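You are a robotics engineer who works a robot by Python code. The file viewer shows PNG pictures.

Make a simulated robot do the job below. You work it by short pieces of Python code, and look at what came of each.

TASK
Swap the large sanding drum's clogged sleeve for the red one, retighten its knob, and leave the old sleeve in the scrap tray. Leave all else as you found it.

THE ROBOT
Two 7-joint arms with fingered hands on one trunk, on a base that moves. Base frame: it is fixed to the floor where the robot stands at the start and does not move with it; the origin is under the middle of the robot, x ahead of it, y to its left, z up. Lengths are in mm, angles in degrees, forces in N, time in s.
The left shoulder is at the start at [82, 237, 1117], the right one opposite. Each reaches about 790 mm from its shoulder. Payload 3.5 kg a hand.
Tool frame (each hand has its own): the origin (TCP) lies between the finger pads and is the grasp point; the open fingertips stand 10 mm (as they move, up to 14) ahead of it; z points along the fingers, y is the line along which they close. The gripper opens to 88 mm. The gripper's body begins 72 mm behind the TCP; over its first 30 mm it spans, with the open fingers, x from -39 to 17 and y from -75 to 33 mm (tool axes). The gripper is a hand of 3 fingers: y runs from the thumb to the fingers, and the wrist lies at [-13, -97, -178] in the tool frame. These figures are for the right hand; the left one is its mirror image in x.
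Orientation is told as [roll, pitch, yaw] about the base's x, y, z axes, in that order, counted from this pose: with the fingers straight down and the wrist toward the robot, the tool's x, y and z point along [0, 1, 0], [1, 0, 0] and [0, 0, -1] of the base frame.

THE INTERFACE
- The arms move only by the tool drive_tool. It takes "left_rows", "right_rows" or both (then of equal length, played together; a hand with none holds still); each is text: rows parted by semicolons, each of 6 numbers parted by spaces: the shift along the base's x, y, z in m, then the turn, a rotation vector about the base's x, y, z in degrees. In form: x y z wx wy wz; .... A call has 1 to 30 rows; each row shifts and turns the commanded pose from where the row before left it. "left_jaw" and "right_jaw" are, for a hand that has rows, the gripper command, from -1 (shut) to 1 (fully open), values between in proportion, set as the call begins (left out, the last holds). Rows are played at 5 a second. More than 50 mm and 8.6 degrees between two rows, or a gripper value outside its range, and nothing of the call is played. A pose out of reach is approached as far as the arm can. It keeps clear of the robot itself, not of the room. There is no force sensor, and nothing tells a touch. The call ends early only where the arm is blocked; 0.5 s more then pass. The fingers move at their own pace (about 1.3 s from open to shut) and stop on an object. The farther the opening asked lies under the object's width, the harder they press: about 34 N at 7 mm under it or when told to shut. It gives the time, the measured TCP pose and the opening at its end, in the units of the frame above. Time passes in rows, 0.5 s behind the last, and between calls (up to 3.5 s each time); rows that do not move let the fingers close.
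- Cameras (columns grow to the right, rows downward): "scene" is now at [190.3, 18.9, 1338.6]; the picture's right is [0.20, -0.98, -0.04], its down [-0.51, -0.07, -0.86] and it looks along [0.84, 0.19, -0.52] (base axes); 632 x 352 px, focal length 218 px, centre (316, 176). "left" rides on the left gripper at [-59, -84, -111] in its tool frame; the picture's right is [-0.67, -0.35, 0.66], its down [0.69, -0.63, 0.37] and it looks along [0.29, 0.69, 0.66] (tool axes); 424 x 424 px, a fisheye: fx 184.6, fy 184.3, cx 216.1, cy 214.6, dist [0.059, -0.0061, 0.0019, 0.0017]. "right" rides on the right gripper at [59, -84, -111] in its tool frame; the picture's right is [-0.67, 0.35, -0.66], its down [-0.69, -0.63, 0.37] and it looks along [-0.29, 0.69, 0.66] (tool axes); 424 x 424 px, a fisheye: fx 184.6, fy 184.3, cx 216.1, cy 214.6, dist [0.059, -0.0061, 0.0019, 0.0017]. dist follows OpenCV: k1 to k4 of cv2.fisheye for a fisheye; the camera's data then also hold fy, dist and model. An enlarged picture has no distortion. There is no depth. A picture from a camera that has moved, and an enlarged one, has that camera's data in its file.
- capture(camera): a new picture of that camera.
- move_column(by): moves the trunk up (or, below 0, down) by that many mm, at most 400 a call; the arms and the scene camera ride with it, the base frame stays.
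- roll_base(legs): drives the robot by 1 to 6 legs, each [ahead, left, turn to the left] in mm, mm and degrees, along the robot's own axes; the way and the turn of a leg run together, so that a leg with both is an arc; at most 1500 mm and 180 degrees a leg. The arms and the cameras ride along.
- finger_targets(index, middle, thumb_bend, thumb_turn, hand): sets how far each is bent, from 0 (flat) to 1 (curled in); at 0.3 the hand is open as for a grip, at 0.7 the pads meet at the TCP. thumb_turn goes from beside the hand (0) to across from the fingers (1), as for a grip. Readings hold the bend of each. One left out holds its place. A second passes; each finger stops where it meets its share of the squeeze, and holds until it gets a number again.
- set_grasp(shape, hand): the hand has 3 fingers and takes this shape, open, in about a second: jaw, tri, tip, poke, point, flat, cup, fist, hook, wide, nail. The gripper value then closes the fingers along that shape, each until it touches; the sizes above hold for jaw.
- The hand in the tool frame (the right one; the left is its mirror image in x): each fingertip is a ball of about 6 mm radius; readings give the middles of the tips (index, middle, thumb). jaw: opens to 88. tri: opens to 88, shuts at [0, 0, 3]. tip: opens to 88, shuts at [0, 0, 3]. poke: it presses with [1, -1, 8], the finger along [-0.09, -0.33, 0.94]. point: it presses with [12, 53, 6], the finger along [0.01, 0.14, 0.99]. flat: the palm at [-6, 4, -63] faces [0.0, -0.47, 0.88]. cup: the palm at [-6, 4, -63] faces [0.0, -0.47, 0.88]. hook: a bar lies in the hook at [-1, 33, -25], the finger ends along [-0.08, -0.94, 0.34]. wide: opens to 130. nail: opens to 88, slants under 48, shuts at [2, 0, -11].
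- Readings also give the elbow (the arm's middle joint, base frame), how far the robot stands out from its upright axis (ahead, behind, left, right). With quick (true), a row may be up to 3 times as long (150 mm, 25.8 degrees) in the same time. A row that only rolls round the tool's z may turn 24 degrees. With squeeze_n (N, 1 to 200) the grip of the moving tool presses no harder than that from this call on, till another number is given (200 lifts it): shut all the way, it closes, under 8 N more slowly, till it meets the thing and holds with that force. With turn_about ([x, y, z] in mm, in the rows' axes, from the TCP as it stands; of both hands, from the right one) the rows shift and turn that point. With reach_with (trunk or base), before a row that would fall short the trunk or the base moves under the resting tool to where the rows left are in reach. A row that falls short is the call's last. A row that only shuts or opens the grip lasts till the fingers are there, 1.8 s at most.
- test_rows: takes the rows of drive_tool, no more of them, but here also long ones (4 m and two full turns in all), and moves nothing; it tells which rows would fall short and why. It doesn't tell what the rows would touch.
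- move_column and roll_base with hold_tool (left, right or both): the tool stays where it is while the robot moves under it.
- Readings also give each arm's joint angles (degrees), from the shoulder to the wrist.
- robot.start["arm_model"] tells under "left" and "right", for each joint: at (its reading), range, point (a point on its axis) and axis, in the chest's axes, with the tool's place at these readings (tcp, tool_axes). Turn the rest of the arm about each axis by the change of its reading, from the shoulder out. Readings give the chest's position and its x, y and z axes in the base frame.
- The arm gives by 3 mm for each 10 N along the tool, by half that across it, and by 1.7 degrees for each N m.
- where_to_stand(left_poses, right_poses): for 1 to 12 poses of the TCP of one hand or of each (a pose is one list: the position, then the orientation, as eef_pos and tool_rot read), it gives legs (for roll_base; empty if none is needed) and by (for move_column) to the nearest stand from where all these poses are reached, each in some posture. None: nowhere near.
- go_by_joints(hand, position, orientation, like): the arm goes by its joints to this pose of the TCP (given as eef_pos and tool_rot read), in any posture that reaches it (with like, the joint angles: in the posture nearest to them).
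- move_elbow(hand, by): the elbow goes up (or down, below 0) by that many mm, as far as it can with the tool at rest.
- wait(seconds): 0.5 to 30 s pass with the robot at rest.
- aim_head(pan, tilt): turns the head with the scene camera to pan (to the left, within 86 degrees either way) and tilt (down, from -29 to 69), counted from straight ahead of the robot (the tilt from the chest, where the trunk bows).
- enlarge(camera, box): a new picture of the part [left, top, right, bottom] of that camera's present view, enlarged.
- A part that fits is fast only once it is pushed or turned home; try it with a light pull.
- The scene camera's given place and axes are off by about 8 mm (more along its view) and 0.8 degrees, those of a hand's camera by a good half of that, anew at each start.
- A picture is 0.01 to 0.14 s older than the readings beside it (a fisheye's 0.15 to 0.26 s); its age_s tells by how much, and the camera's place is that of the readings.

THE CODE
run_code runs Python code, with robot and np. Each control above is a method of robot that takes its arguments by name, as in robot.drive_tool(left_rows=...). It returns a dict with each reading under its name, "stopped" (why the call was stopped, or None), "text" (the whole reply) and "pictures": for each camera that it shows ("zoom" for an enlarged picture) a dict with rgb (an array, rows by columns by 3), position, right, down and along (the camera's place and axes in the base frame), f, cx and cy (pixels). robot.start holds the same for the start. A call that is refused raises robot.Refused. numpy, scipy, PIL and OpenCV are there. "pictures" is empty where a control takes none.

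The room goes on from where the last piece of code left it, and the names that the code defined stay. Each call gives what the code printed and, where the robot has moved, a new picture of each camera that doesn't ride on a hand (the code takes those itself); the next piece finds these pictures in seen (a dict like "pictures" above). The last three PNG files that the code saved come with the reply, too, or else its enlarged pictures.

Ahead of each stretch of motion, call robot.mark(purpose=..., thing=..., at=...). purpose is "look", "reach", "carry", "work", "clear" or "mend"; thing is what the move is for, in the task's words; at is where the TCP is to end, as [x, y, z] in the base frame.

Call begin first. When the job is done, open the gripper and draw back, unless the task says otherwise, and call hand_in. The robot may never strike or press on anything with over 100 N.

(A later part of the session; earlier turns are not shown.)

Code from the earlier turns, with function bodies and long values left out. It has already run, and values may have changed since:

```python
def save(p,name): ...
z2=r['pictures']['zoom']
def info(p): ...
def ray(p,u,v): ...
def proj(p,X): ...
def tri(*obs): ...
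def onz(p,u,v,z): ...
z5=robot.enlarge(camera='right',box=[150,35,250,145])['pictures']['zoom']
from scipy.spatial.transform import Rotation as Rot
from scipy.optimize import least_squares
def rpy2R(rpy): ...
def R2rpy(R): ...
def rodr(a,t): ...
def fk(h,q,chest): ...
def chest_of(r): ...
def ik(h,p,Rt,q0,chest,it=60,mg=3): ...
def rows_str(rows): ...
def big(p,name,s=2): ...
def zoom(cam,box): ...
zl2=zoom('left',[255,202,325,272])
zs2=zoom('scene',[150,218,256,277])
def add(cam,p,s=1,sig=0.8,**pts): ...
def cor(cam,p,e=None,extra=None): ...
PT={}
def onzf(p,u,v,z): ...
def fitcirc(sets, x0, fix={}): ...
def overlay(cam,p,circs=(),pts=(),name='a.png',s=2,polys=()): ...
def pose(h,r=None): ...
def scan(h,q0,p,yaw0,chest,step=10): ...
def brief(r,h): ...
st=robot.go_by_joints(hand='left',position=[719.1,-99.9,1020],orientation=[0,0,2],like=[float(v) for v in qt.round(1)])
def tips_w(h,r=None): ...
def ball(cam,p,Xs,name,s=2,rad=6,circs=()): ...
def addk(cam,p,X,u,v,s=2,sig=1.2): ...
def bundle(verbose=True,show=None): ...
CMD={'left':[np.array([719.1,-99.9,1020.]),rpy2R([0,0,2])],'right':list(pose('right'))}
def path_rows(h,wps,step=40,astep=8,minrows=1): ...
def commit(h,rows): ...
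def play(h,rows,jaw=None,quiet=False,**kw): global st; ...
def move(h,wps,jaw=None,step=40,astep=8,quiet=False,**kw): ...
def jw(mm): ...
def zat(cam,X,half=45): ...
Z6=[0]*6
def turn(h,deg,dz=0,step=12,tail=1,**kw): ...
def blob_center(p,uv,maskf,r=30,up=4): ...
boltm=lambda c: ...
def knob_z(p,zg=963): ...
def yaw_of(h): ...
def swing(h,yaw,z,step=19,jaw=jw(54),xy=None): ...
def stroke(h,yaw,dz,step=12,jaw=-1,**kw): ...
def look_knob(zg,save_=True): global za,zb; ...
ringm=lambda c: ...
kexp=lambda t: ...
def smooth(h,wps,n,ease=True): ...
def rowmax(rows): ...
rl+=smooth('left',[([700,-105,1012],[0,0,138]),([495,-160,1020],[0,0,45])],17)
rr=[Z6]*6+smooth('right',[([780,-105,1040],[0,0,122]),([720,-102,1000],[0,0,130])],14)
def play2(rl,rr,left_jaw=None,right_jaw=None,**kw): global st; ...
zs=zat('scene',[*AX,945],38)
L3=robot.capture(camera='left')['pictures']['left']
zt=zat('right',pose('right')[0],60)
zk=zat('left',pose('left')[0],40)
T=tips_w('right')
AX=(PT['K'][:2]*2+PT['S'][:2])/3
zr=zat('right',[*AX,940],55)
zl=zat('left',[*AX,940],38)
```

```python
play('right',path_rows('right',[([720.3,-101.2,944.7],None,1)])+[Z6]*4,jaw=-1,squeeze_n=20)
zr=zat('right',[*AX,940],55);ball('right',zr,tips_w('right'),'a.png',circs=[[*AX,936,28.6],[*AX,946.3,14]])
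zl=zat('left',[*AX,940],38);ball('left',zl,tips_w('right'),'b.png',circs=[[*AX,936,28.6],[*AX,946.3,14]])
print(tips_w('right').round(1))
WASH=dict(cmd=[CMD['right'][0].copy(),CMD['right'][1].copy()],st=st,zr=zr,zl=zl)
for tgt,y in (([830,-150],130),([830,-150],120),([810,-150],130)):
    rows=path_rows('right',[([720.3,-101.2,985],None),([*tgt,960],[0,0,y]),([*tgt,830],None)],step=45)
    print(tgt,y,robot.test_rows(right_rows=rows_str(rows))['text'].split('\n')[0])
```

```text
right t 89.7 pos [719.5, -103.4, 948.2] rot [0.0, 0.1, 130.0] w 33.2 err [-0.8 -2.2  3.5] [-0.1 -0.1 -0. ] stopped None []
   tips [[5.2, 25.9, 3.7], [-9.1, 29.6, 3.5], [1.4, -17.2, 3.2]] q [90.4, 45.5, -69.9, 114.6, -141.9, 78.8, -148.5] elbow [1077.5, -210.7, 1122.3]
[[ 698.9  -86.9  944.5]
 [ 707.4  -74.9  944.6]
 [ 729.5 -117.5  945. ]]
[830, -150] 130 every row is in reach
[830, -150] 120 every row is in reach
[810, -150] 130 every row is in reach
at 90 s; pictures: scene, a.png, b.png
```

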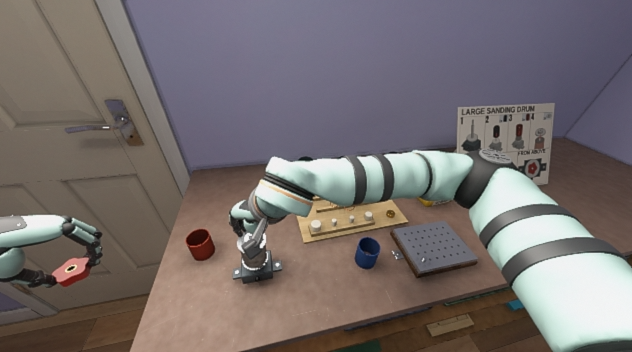

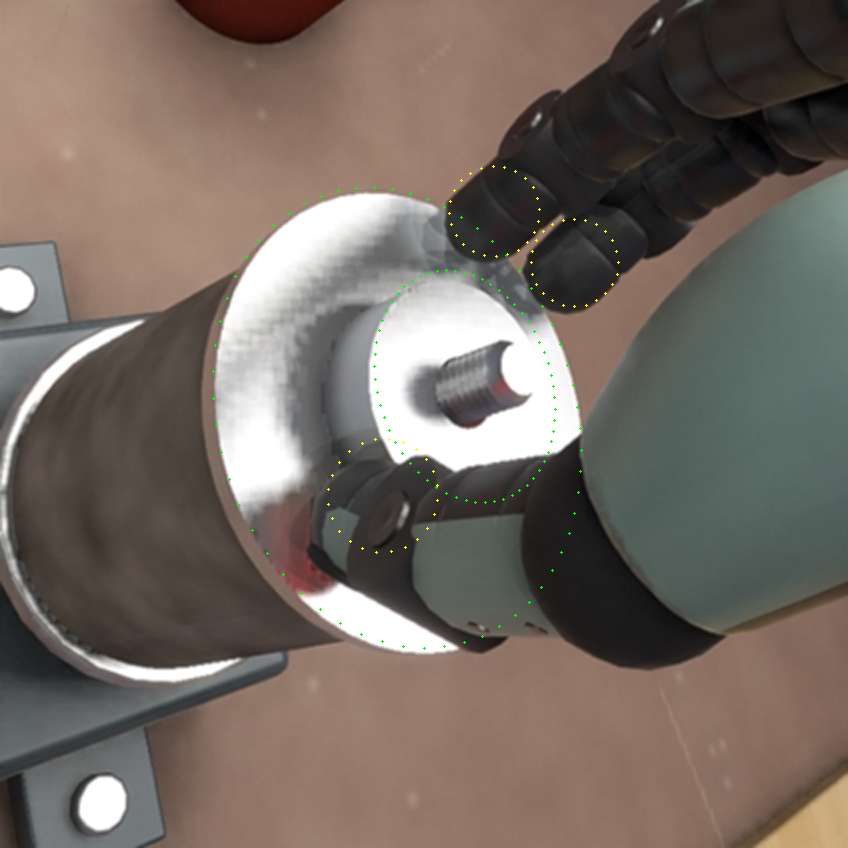

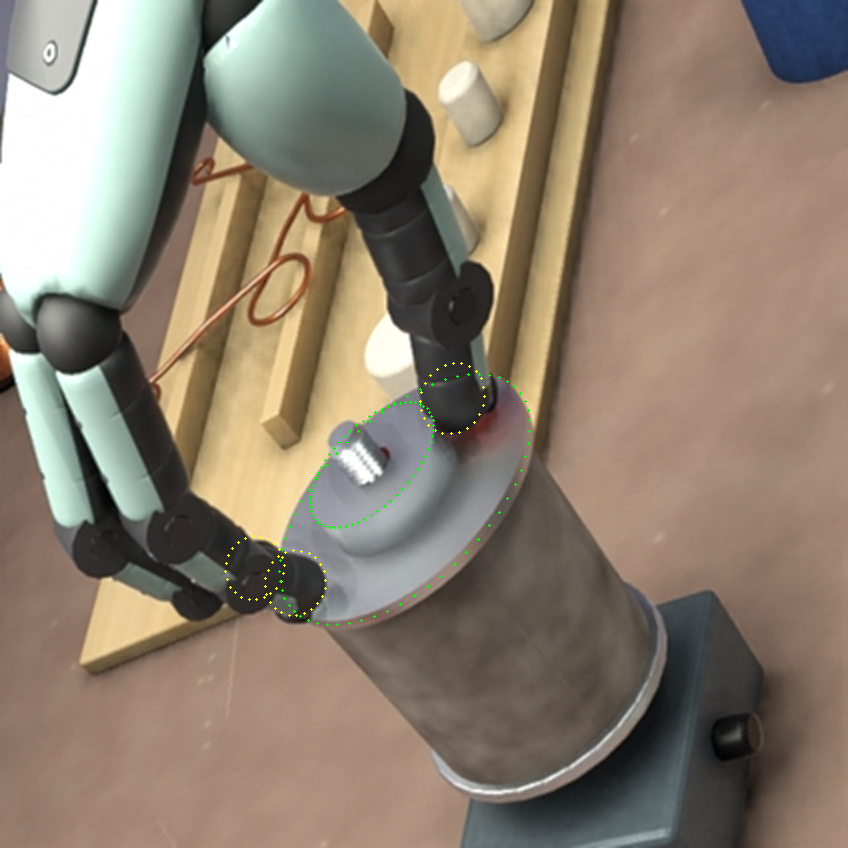

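```python
z_a=zat('left',[705,-85,940],22);ball('left',z_a,tips_w('right'),'a.png',circs=[[*AX,936.5,28.5]]);info(z_a)
z_b=zat('scene',[*AX,940],18);ball('scene',z_b,tips_w('right'),'b.png',circs=[[*AX,936.5,28.5]])
z_c=zat('right',[703,-82,940],25);ball('right',z_c,tips_w('right'),'c.png',circs=[[*AX,936.5,28.5]])
print(st['right_bend'])
```

```text
{'position': array([ 478.4, -260.7, 1132.8]), 'right': array([ 0.224 , -0.7223, -0.6543]), 'down': array([-0.9309,  0.0402, -0.363 ]), 'along': array([ 0.2885,  0.6904, -0.6633]), 'f': 1482.9, 'cx': -7.6, 'cy': 847.8, 'age_s': 0.195} (424, 424, 3)
[0.51, 0.49, 0.58, 1.0]
at 90 s; pictures: a.png, b.png, c.png
```

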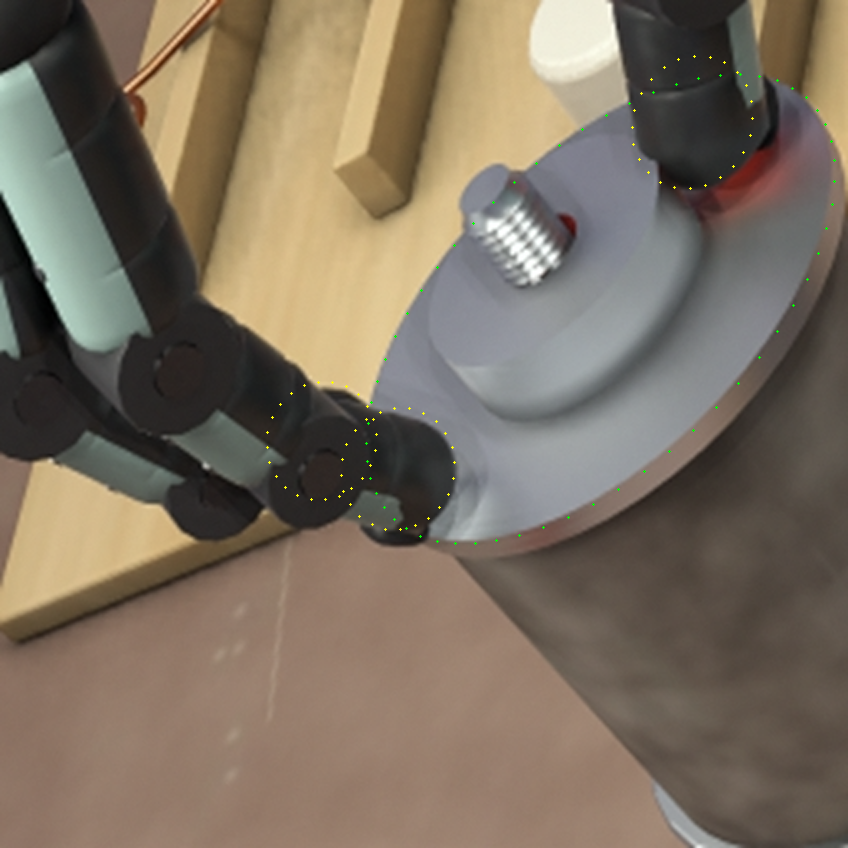

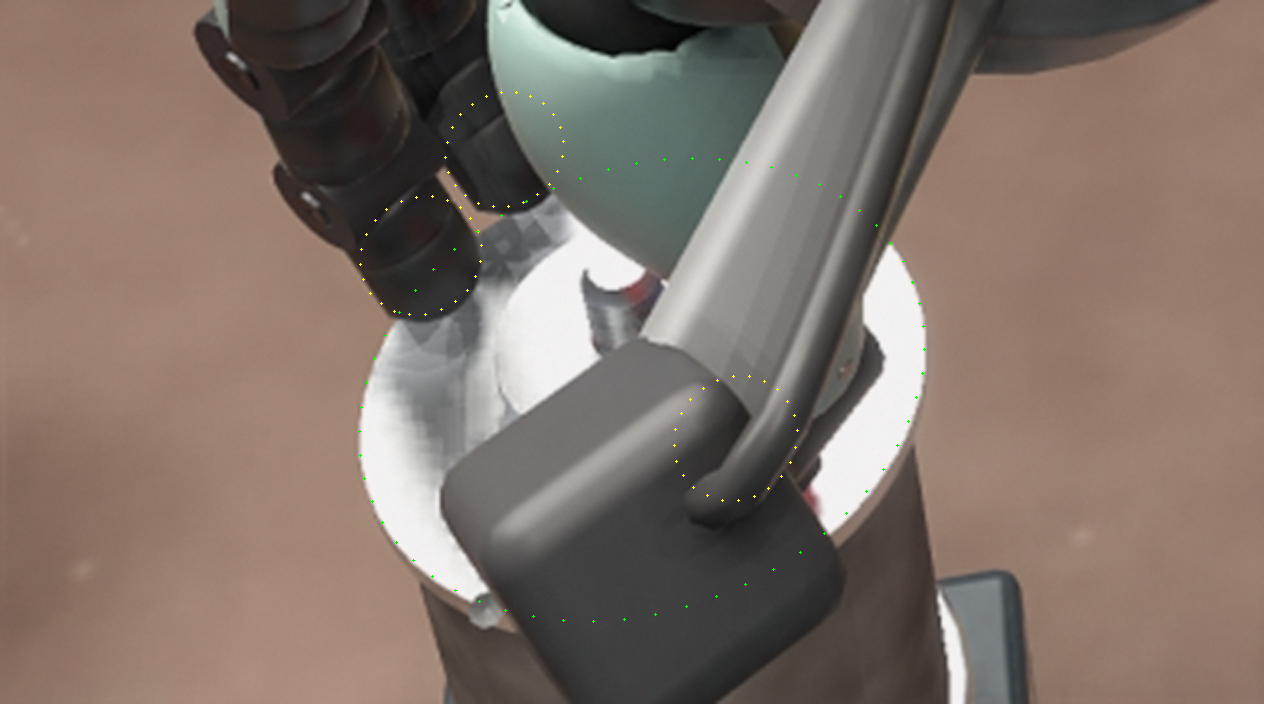

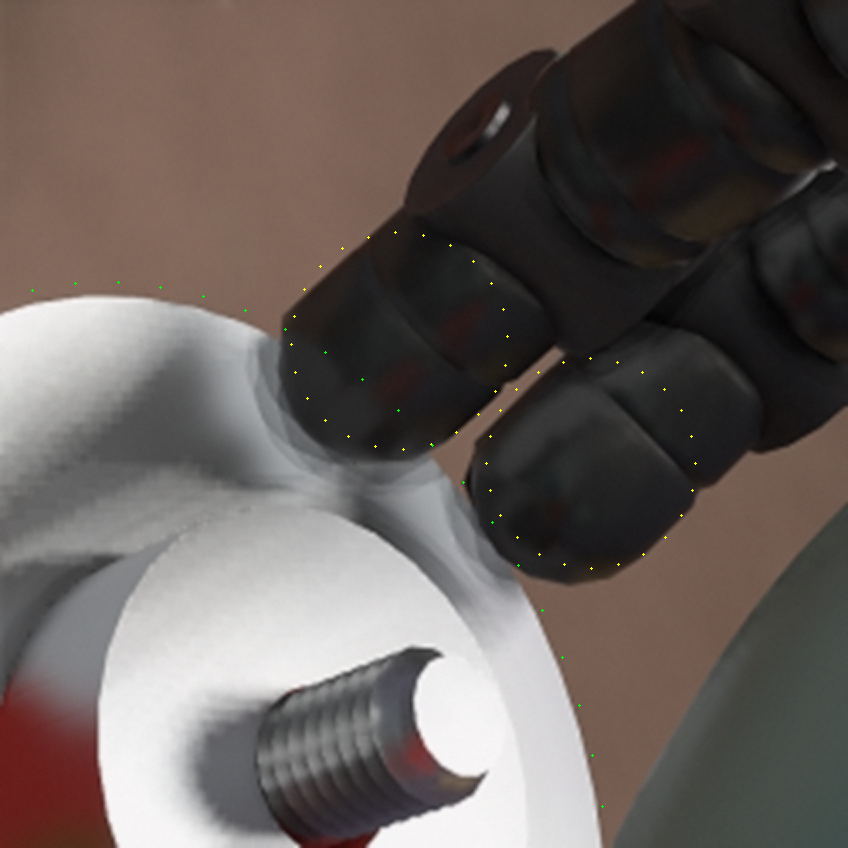

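```python
robot.mark(purpose='mend',thing='washer',at=[719.3,-102.2,947])
play('right',path_rows('right',[([720.3,-100.4,950.5],None,1),(None,None,2),([720.3,-100.4,946.5],None,1),(None,None,1)]),jaw=jw(34))
zr=zat('right',[*AX,940],45);ball('right',zr,tips_w('right'),'a.png',circs=[[*AX,936.5,28.5],[*AX,946.3,14]])
zl=zat('left',[*AX,940],25);ball('left',zl,tips_w('right'),'b.png',circs=[[*AX,936.5,28.5],[*AX,946.3,14]])
print(tips_w('right').round(1))
```

```text
right t 91.1 pos [719.0, -101.8, 947.4] rot [-0.1, 0.0, 129.9] w 33.3 err [-1.3 -1.4  0.9] [ 0.1 -0.1 -0.1] stopped None []
   tips [[5.5, 23.5, 4.3], [-9.3, 22.7, 3.3], [0.0, -23.2, 2.4]] q [90.6, 45.4, -70.0, 114.5, -142.0, 78.8, -148.4] elbow [1078.3, -213.8, 1124.9]
[[ 699.7  -87.3  943.1]
 [ 711.6  -78.4  944.1]
 [ 733.9 -119.6  945. ]]
at 91 s; pictures: scene, a.png, b.png
```

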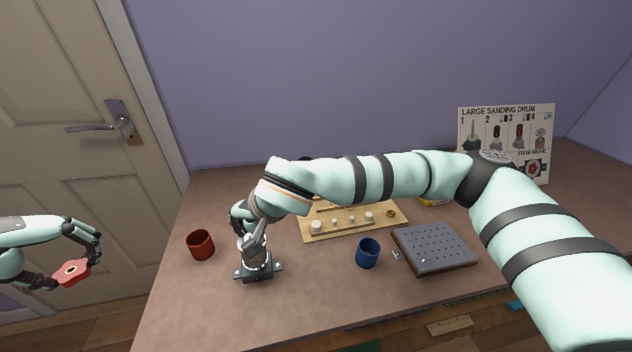

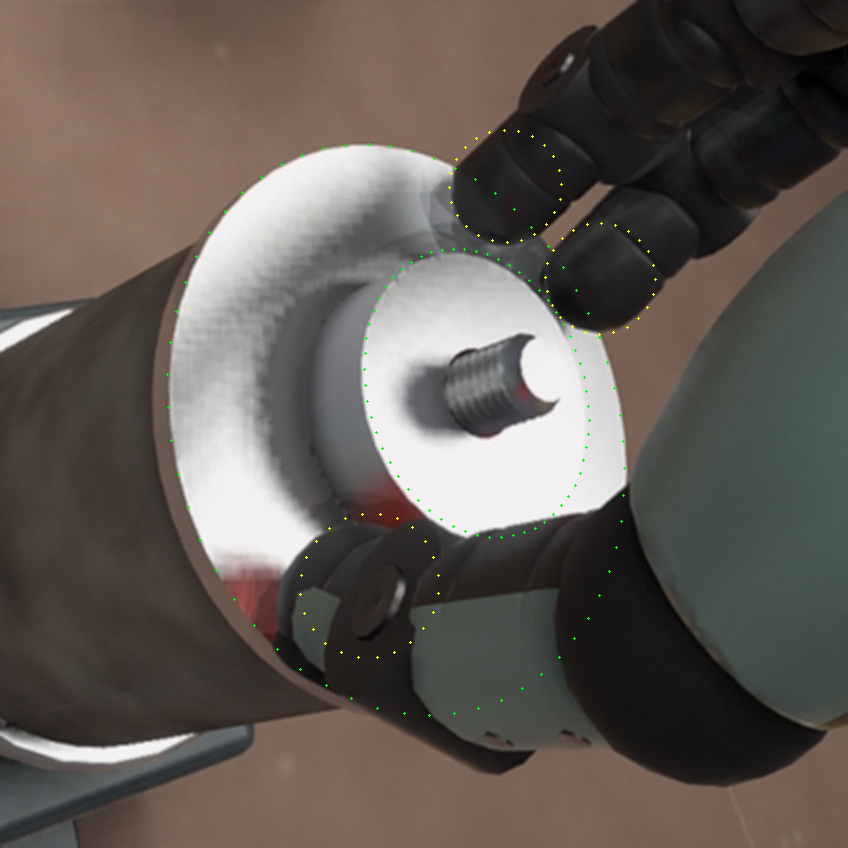

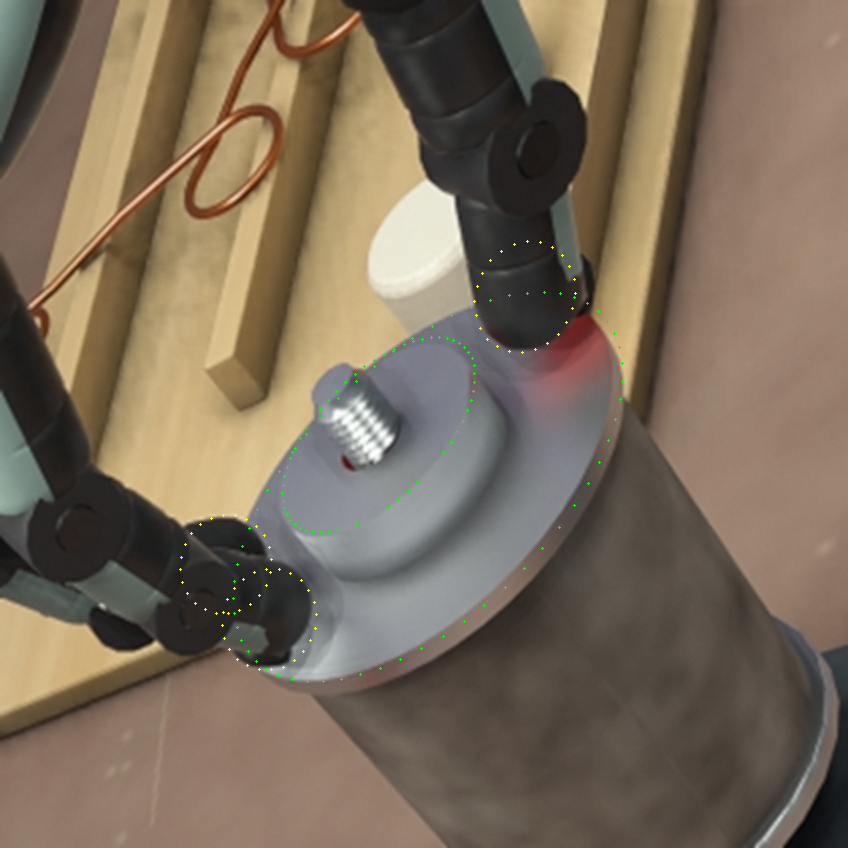

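```python
play('right',[Z6]*3,jaw=-1,squeeze_n=20)
WASH=dict(cmd=[CMD['right'][0].copy(),CMD['right'][1].copy()],st=st,zr=zat('right',[*AX,940],45),zl=zat('left',[*AX,940],25))
tp=np.array(st['right_fingertips'])
if tp[:2,1].max()<22 and st['right_width']>15:
    robot.mark(purpose='carry',thing='washer',at=[830,-150,832])
    play('right',[[0,0,.002,0,0,0],[0,0,.004,0,0,0],[0,0,.007,0,0,0],[0,0,.01,0,0,0],[0,0,.012,0,0,0],Z6])
zr=zat('right',[*AX,955],60);ball('right',zr,[],'a.png')
zl=zat('left',[*AX,950],32);ball('left',zl,[],'b.png')
ball('right',WASH['zr'],[],'c.png')
```

```text
right t 92.8 pos [718.8, -101.9, 947.3] rot [0.0, 0.0, 129.9] w 18.3 err [-1.5 -1.5  0.8] [-0.  -0.  -0.1] stopped None []
   tips [[4.6, 14.2, 3.8], [-10.4, 16.0, 2.5], [0.1, -17.3, 3.3]] q [90.6, 45.4, -70.0, 114.5, -142.0, 78.7, -148.4] elbow [1078.3, -213.8, 1124.9]
right t 94.4 pos [719.1, -103.2, 981.6] rot [0.0, 0.0, 129.9] w 17.4 err [-1.2 -2.8  0.1] [-0.  -0.  -0.1] stopped None []
   tips [[5.3, 14.2, 2.8], [-10.4, 16.0, 2.5], [0.1, -17.3, 3.3]] q [94.6, 46.8, -68.0, 114.5, -137.3, 80.9, -150.2] elbow [1076.5, -212.9, 1148.7]
at 94 s; pictures: scene, a.png, b.png, c.png
```

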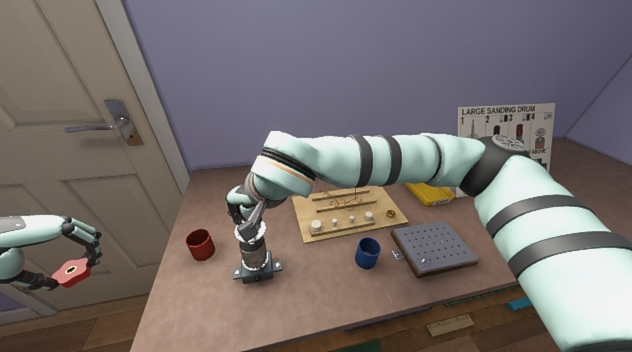

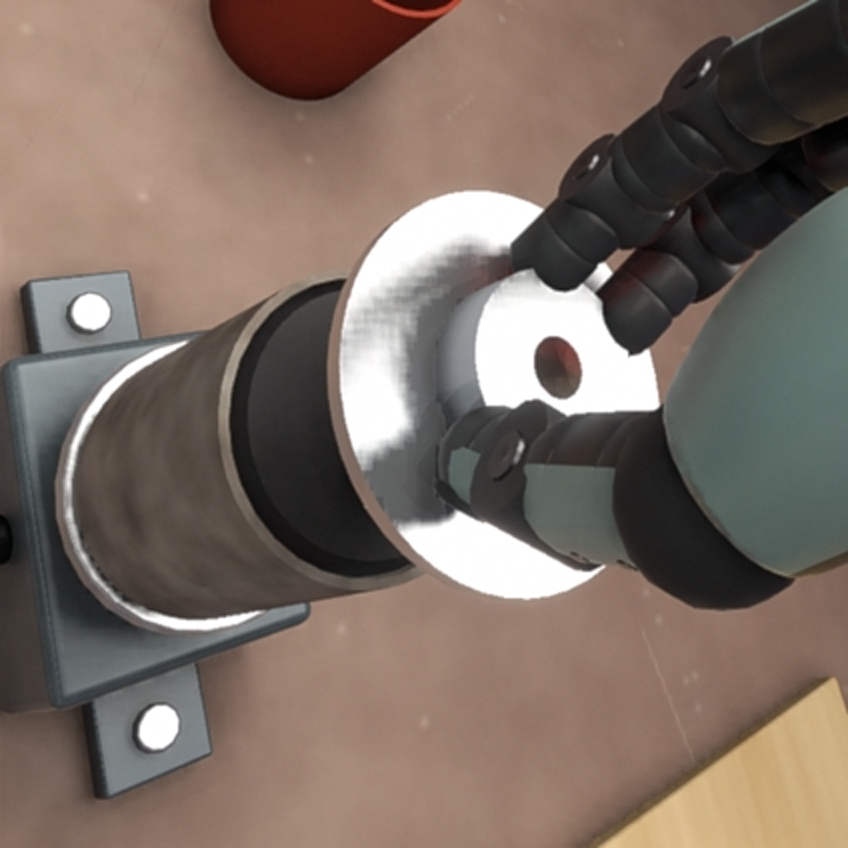

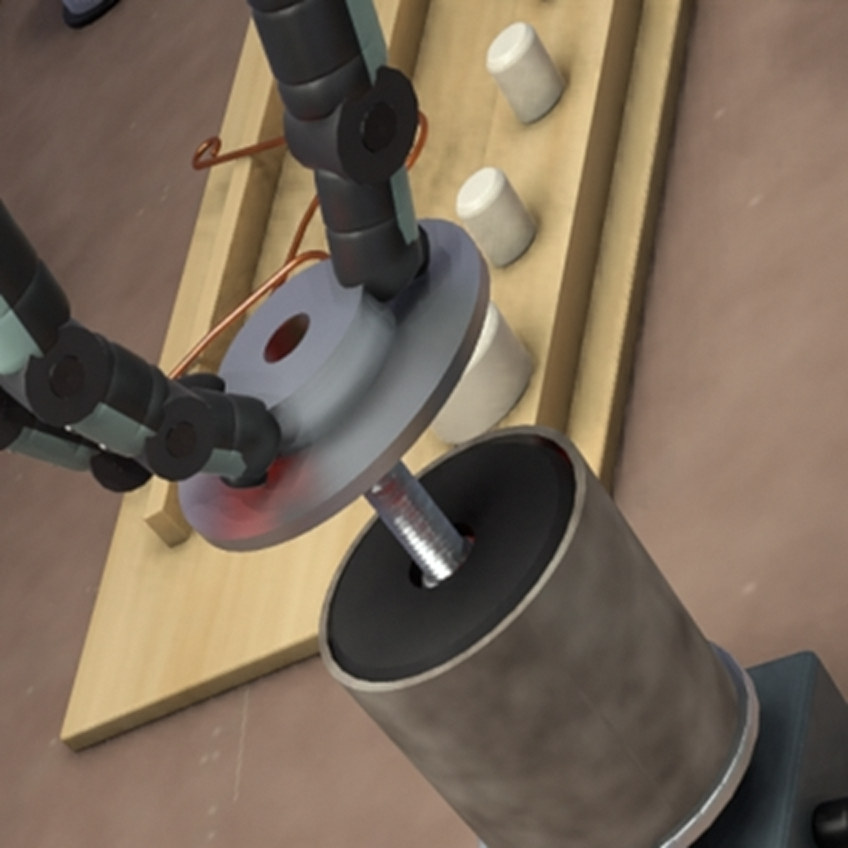

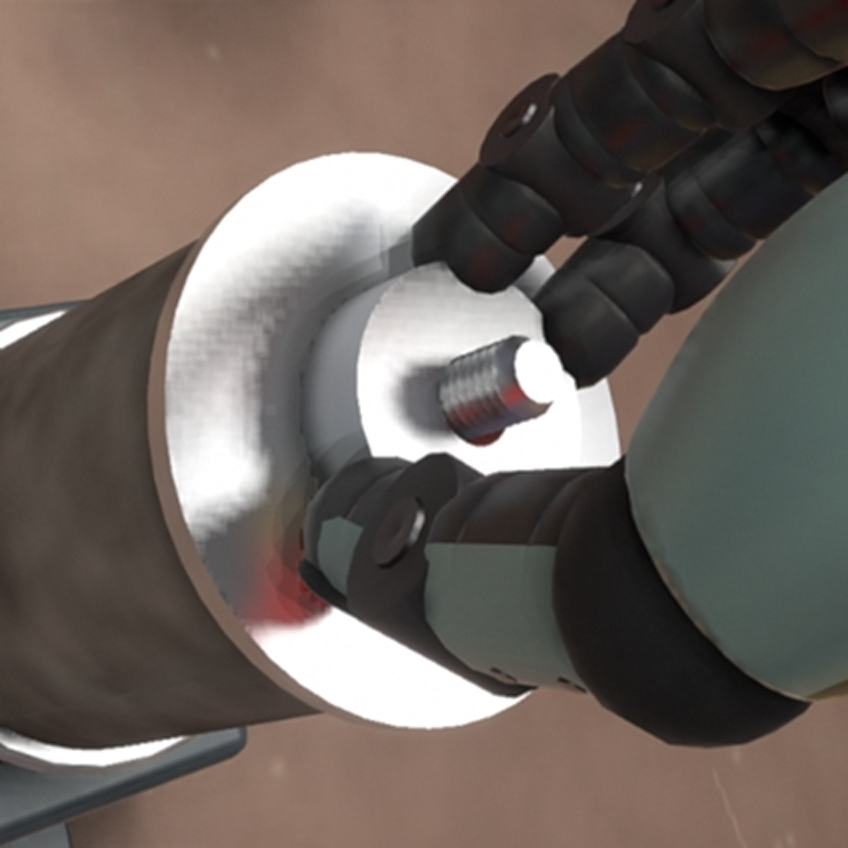

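```python
def fitc3(sets,c0,r,n0=(0,0),freer=False):
    S=[(cor(c,p),s,pts) for c,p,s,pts in sets]
    def f(x):
        n=np.array([x[3],x[4],1.]);n/=np.linalg.norm(n);res=[]
        a=np.cross(n,[0,1,0]);a/=np.linalg.norm(a);b=np.cross(n,a)
        rr=x[5] if freer else r
        t=np.radians(np.arange(0,360.1,1.5));C=x[:3]+rr*(np.outer(np.cos(t),a)+np.outer(np.sin(t),b))
        for p,s,pts in S:
            D=C-p['position'];dist=np.linalg.norm(x[:3]-p['position']);D=D/np.linalg.norm(D,axis=1)[:,None]
            for u,v in pts:
                d=ray(p,u/s,v/s)[1];i=min(int(np.argmax(D@d)),len(D)-2)
                m=np.cross(D[i-1 if i else -2],D[i+1]);m/=np.linalg.norm(m);res.append((d-D[i])@m*dist)
        return np.array(res)
    x0=np.r_[c0,n0,[r] if freer else []];s=least_squares(f,x0,diff_step=None,x_scale=np.r_[1,1,1,.02,.02,[1] if freer else []])
    sd=np.sqrt(np.diag(np.linalg.inv(s.jac.T@s.jac)))*0.3
    return s.x[:3].round(2),np.degrees(np.arctan(s.x[3:5])).round(1),s.x[5:].round(2),'rms',round(float(np.sqrt(np.mean(s.fun**2))),2),'sd',sd[:3].round(2),np.degrees(sd[3:5]).round(1)
print('washer',fitc3([('right',zr,2,[(340,370),(355,285),(400,220),(475,190),(525,202),(658,395),(600,568),(530,599),(460,580),(395,522),(355,450)]),
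 ('left',zl,2,[(180,500),(195,535),(245,540),(330,497),(400,428),(460,340),(481,270),(468,232),(435,219)])],[719,-103,970],28.5))
ST=fitcirc([('right',zr,2,[(218,430),(232,360),(275,298),(330,275),(235,500),(290,565),(355,590),(410,580)]),
 ('left',zl,2,[(320,630),(335,570),(440,460),(520,426),(565,435),(585,480),(565,560),(500,640),(400,690),(345,685)])],[*AX,933,25.5]);print('old sleeve top',ST)
print('rubber top',fitcirc([('right',zr,2,[(247,430),(262,360),(300,310),(262,495),(305,545),(370,562)])],[*AX,933,22],fix={2:ST[0][2]}))
print({k:v.round(1) for k,v in PT.items()})
RT=fitcirc([('scene',zs2,2,[(407,272),(430,210),(490,158),(600,124),(665,140),(698,190),(680,250),(610,312),(500,345),(440,332)]),
 ('left',zl2,2,[(134,372),(160,275),(240,200),(345,172),(440,195),(505,262),(528,345),(500,450),(420,527),(315,554),(220,530),(155,460)]),
 ('left',zk,2,[(422,85),(440,25),(430,140),(480,178),(550,152),(605,75),(620,15)])],[593,-19,880,27]);print('red top',RT)
print('red bottom',fitcirc([('scene',zs2,2,[(520,492),(590,515),(680,493),(745,435),(768,372)]),
 ('left',zl2,2,[(420,632),(490,642),(570,620),(640,555),(664,470),(645,398)]),('left',zk,2,[(660,266),(720,243),(765,190),(780,125),(765,75)]),('right',zr,2,[(212,15),(235,65),(300,100),(350,88)])],[593,-19,820,27]))
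```

```text
washer (array([ 722.76, -101.25,  970.29]), array([1.5, 1.4]), array([], dtype=float64), 'rms', 0.6, 'sd', array([0.13, 0.15, 0.19]), array([0.4, 0.4]))
old sleeve top (array([ 720.96, -100.15,  930.81,   26.35]), 0.6)
rubber top (array([ 721.23, -101.4 ,  930.81,   21.73]), 0.28)
{'B1': array([673.3, -99.5, 827.5]), 'B2': array([ 765.5, -102.8,  827.8]), 'K': array([ 720. , -102. ,  962.9]), 'Pf': array([840.3, 123.5, 825.7]), 'Pn': array([840.5, -56.4, 825.7]), 'T1': array([588.1,  67.5, 819.1]), 'T2': array([623.2, -25.4, 819.7]), 'T3': array([636.3, -25.6, 819.3]), 'S': array([ 720.3, -100.8,  954.6])}
red top (array([592.74, -21.76, 880.72,  25.69]), 0.44)
red bottom (array([593.24, -21.18, 821.23,  25.82]), 0.8)
at 94 s; pictures: none, as the robot has not moved
```

```python
rows=smooth('right',[([770,-122,982],None),([826,-148,925],None),([832,-151,880],None),([832,-151,846],None)],9)
sv=CMD['right'];commit('right',rows);rows+=path_rows('right',[([832,-151,838],None,1),([832,-151,834.2],None,1),(None,None,1)]);CMD['right']=sv
print(rowmax(rows))
play('right',rows)
p=pose('right')[0]
zr=zat('right',p,55);ball('right',zr,[],'a.png',circs=[[p[0]+1.5,p[1]+1.5,823,28.5]])
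zl=zat('left',p,22);ball('left',zl,[],'b.png',circs=[[p[0]+1.5,p[1]+1.5,823,28.5]])
```

```text
(np.float64(30.7), np.float64(0.0))
right t 97.3 pos [830.7, -153.0, 836.0] rot [0.0, 0.0, 129.9] w 17.3 err [-1.3 -2.   1.8] [-0.  -0.  -0.1] stopped None []
   tips [[5.3, 14.2, 2.8], [-10.4, 16.0, 2.5], [0.1, -17.3, 3.3]] q [68.3, 63.0, -73.0, 130.4, -156.3, 66.6, -144.4] elbow [1180.1, -286.2, 1063.9]
at 97 s; pictures: scene, a.png, b.png
```

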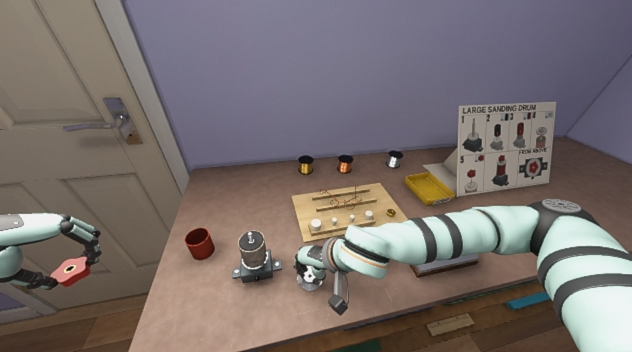

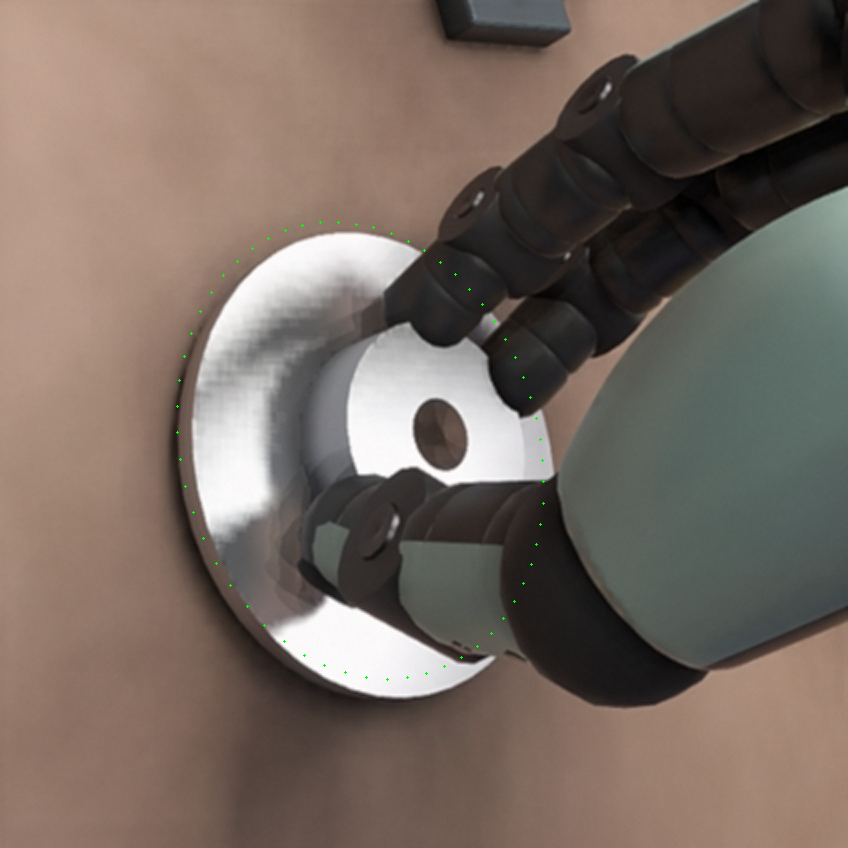

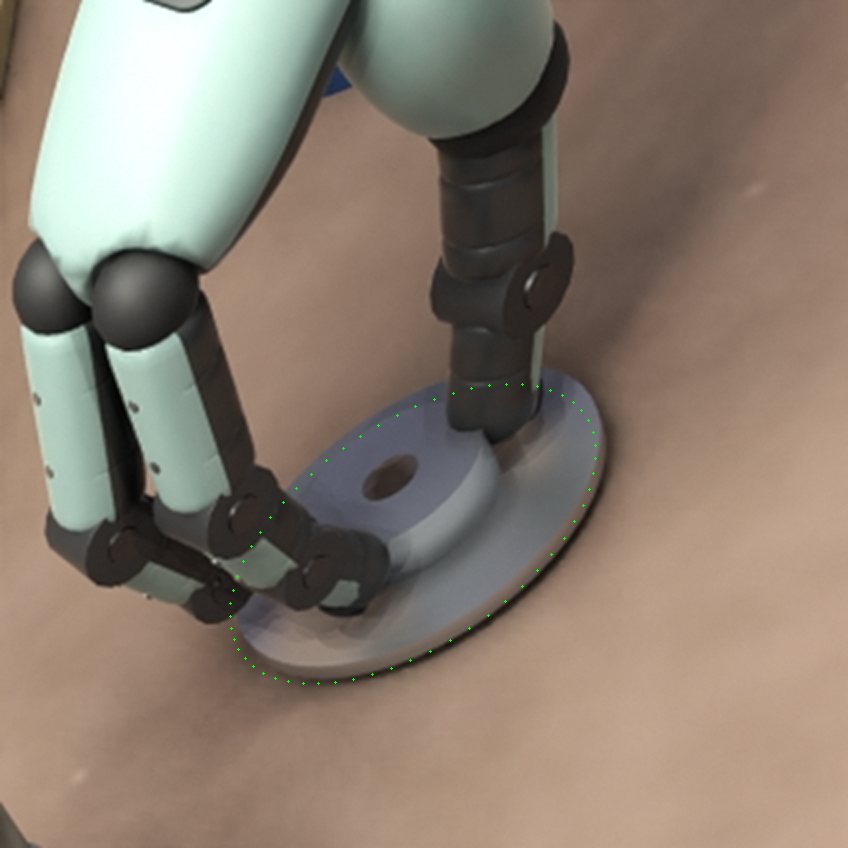

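```python
WREST=dict(cmd=[CMD['right'][0].copy(),CMD['right'][1].copy()],st=st,zr=zr)
robot.mark(purpose='clear',thing='washer',at=[831,-153,860])
play('right',[Z6],jaw=jw(34),quiet=True)
WREST['zr2']=zat('right',pose('right')[0],55)
robot.mark(purpose='reach',thing='old sleeve',at=[719,-102.3,920])
rows=[[0,0,.008,0,0,0]];sv=CMD['right'];commit('right',rows)
rows+=smooth('right',[([831,-150,880],None),([815,-143,945],None),([765,-120,982],None),([722,-101,972],None,1.3),([720.3,-100.4,950],None,2),([720.3,-100.4,919.5],None,2)],13)+[Z6];CMD['right']=sv
print(rowmax(rows))
play('right',rows,jaw=jw(74))
zr=zat('right',[*AX,915],70);ball('right',zr,tips_w('right'),'a.png',circs=[[*AX,932.5,25.7]])
zl=zat('left',[*AX,915],36);ball('left',zl,tips_w('right'),'b.png',circs=[[*AX,932.5,25.7]])
print(tips_w('right').round(1))
```

```text
right t 98.4 pos [830.6, -153.0, 836.4] rot [0.0, 0.0, 129.9] w 31.6 err [-1.4 -2.   2.2] [-0.  -0.  -0.1] stopped None []
(np.float64(31.7), np.float64(0.0))
right t 101.8 pos [717.5, -103.3, 920.1] rot [0.0, 0.0, 129.9] w 74.6 err [-2.8 -2.9  0.6] [-0.  -0.  -0.1] stopped None []
   tips [[4.7, 42.9, 4.1], [-8.7, 43.3, 2.6], [-0.2, -43.8, 3.1]] q [88.0, 44.4, -71.9, 114.2, -145.3, 76.9, -146.7] elbow [1076.7, -211.6, 1109.8]
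[[ 686.4  -73.4  916. ]
 [ 696.4  -64.5  917.5]
 [ 745.7 -136.8  917. ]]
at 102 s; pictures: scene, a.png, b.png
```

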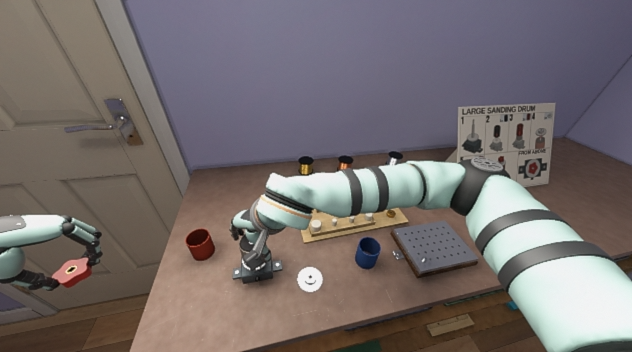

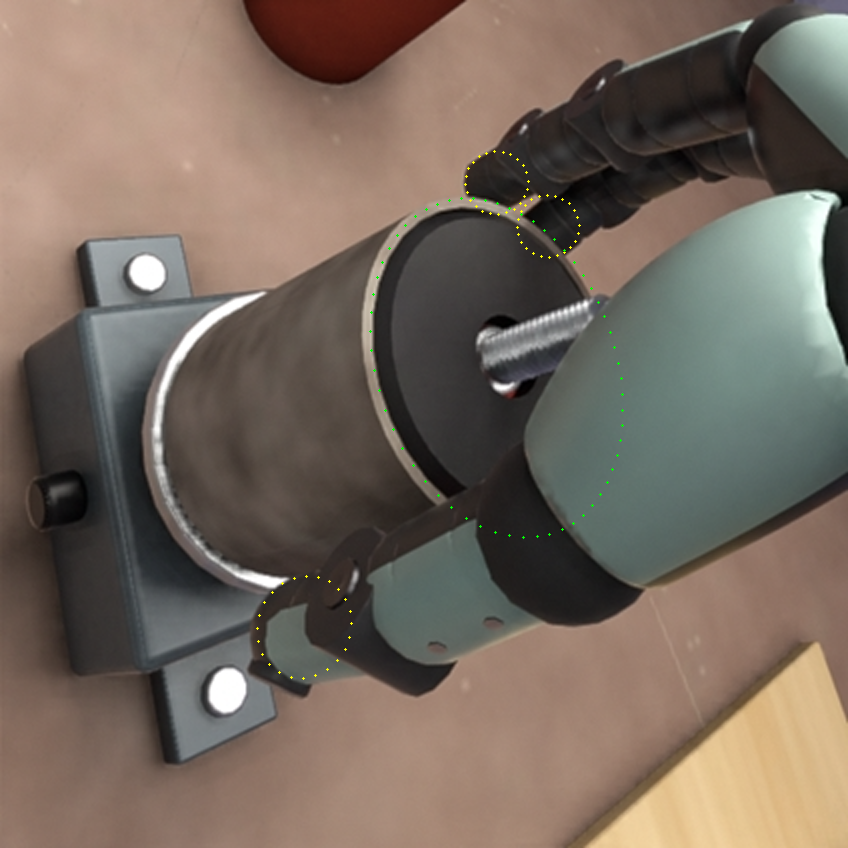

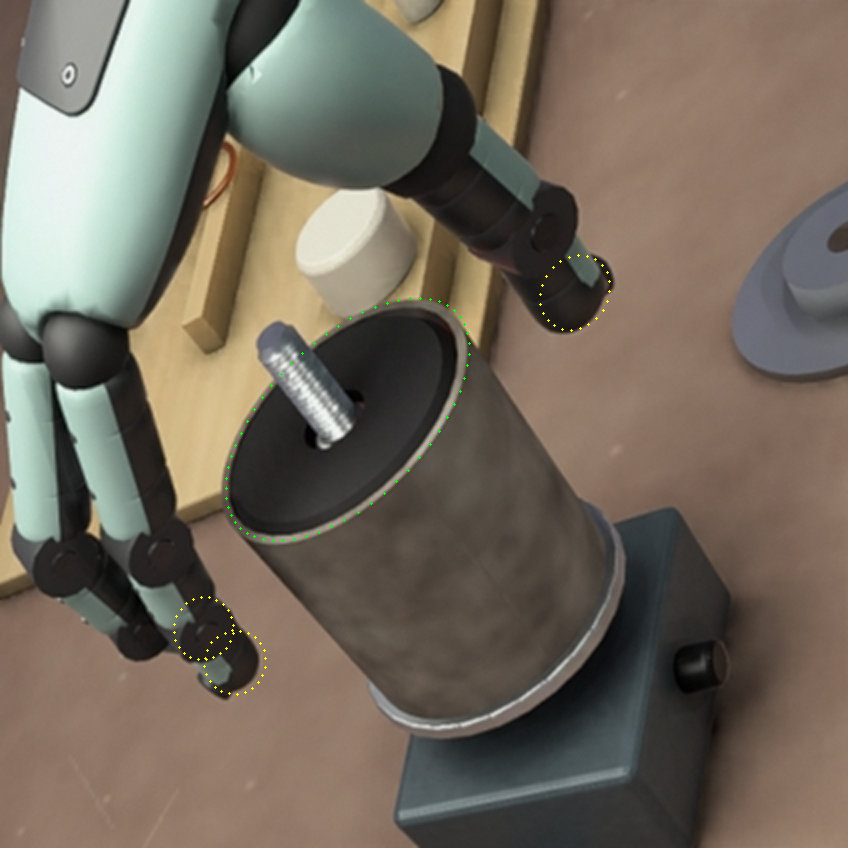

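```python
play('right',path_rows('right',[([721.3,-99.7,919.5],None,1)])+[Z6]*4,jaw=-1,squeeze_n=20)
SLV=dict(cmd=[CMD['right'][0].copy(),CMD['right'][1].copy()],st=st,zr=zat('right',[*AX,915],70),zl=zat('left',[*AX,915],36))
robot.mark(purpose='work',thing='old sleeve',at=[719,-102.3,1005])
play('right',[[0,0,.002,0,0,0],[0,0,.004,0,0,0],[0,0,.006,0,0,0],[0,0,.006,0,0,0],Z6])
zr=zat('right',[*AX,925],70);ball('right',zr,[],'a.png')
zl=zat('left',[*AX,915],36);ball('left',zl,[],'b.png')
ball('right',SLV['zr'],[],'c.png')
```

```text
right t 103.3 pos [719.4, -101.1, 921.4] rot [0.0, 0.0, 129.9] w 49.9 err [-1.9 -1.4  1.9] [-0.  -0.  -0.1] stopped None []
   tips [[4.9, 30.6, 3.9], [-9.1, 29.5, 4.4], [-0.1, -31.6, 3.2]] q [88.0, 44.6, -71.8, 114.3, -145.1, 76.8, -146.9] elbow [1077.4, -212.4, 1109.5]
right t 104.8 pos [719.6, -101.1, 939.2] rot [0.0, 0.0, 129.9] w 41.6 err [-1.7 -1.4  1.7] [-0.  -0.  -0.1] stopped None []
   tips [[5.6, 26.5, 3.2], [-9.7, 27.3, 2.7], [0.0, -29.6, 2.7]] q [89.9, 45.5, -70.8, 114.6, -142.8, 77.8, -147.7] elbow [1078.6, -207.9, 1124.1]
at 105 s; pictures: scene, a.png, b.png, c.png
```

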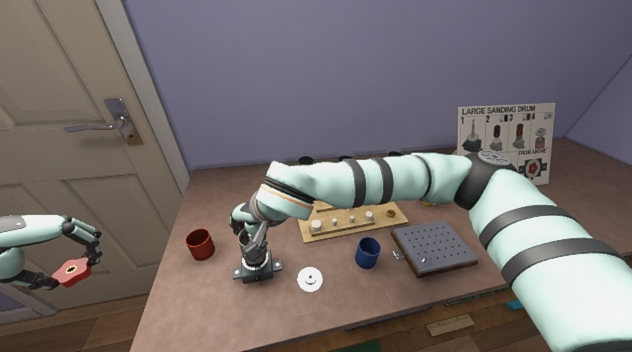

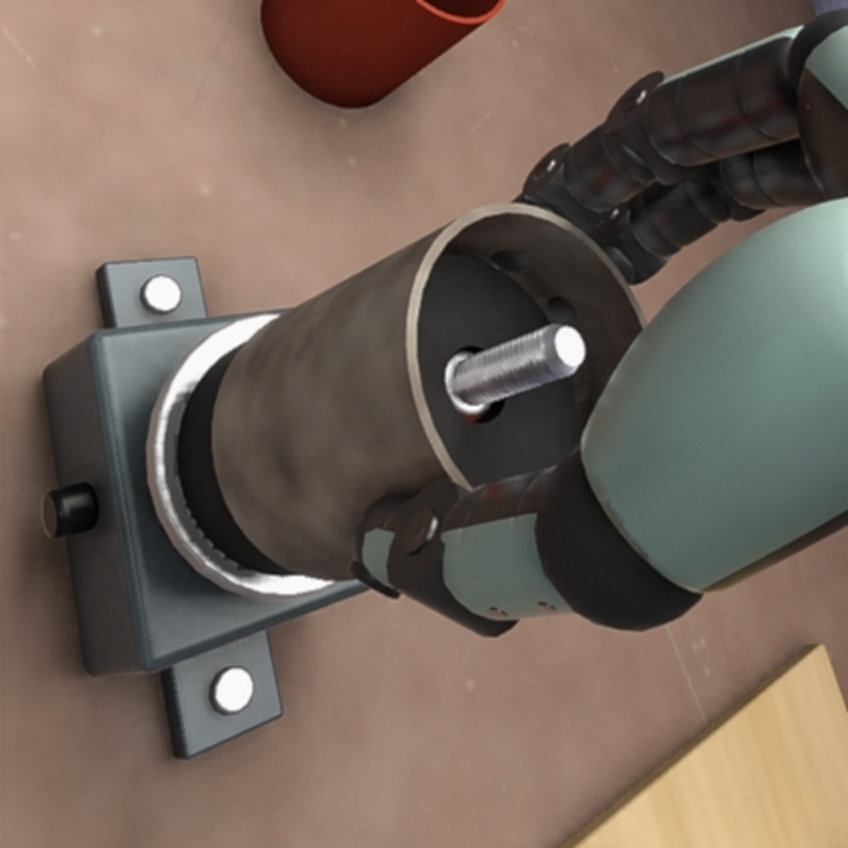

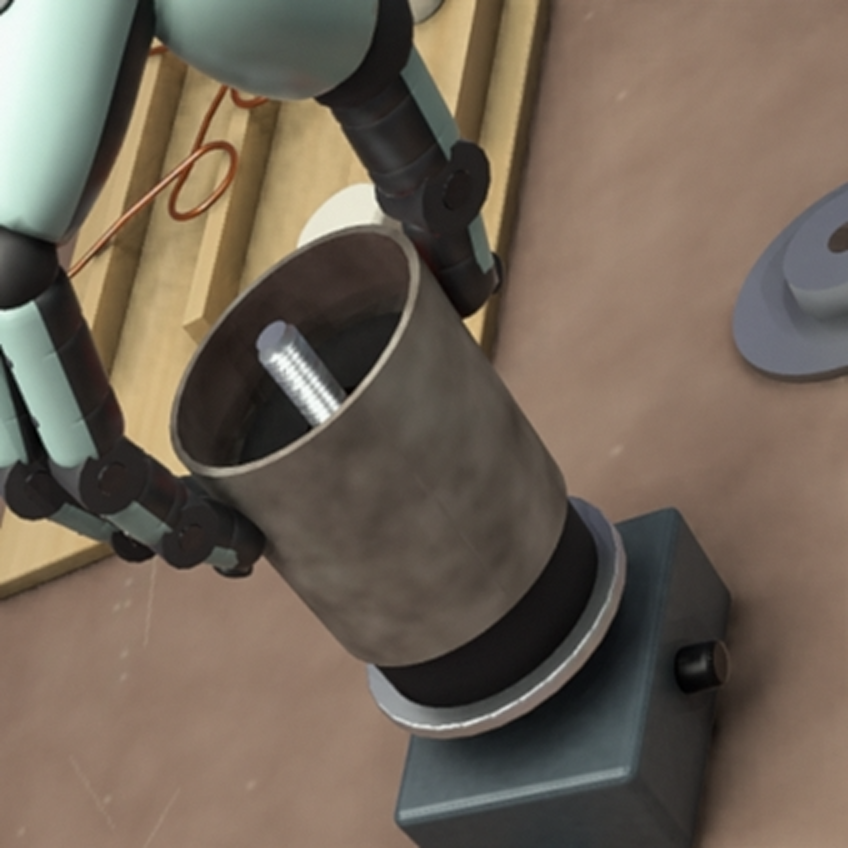

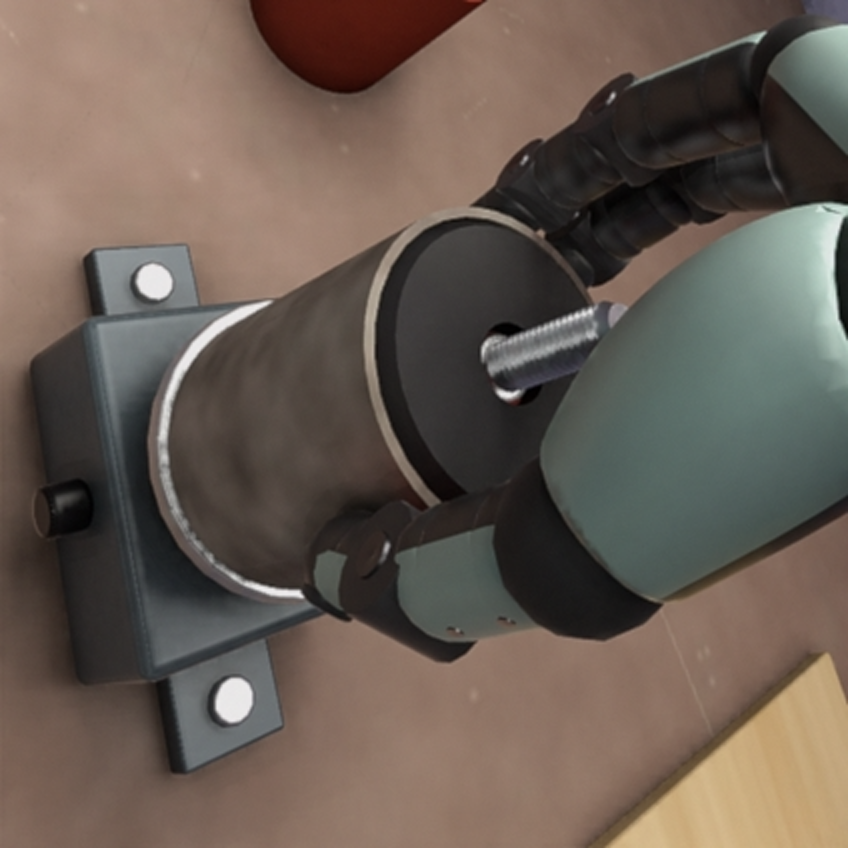

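```python
zt1=zat('left',[1275,58,840],22);big(zt1,'a.png');info(zt1)
big(z2,'b.png');big(z5,'c.png')
```

```text
{'position': array([ 477. , -260.6, 1132.3]), 'right': array([ 0.2242, -0.7213, -0.6554]), 'down': array([-0.9303,  0.0419, -0.3644]), 'along': array([ 0.2904,  0.6913, -0.6617]), 'f': 928.4, 'cx': 7.2, 'cy': 1129.9, 'age_s': 0.198} (424, 424, 3)
at 105 s; pictures: a.png, b.png, c.png
```

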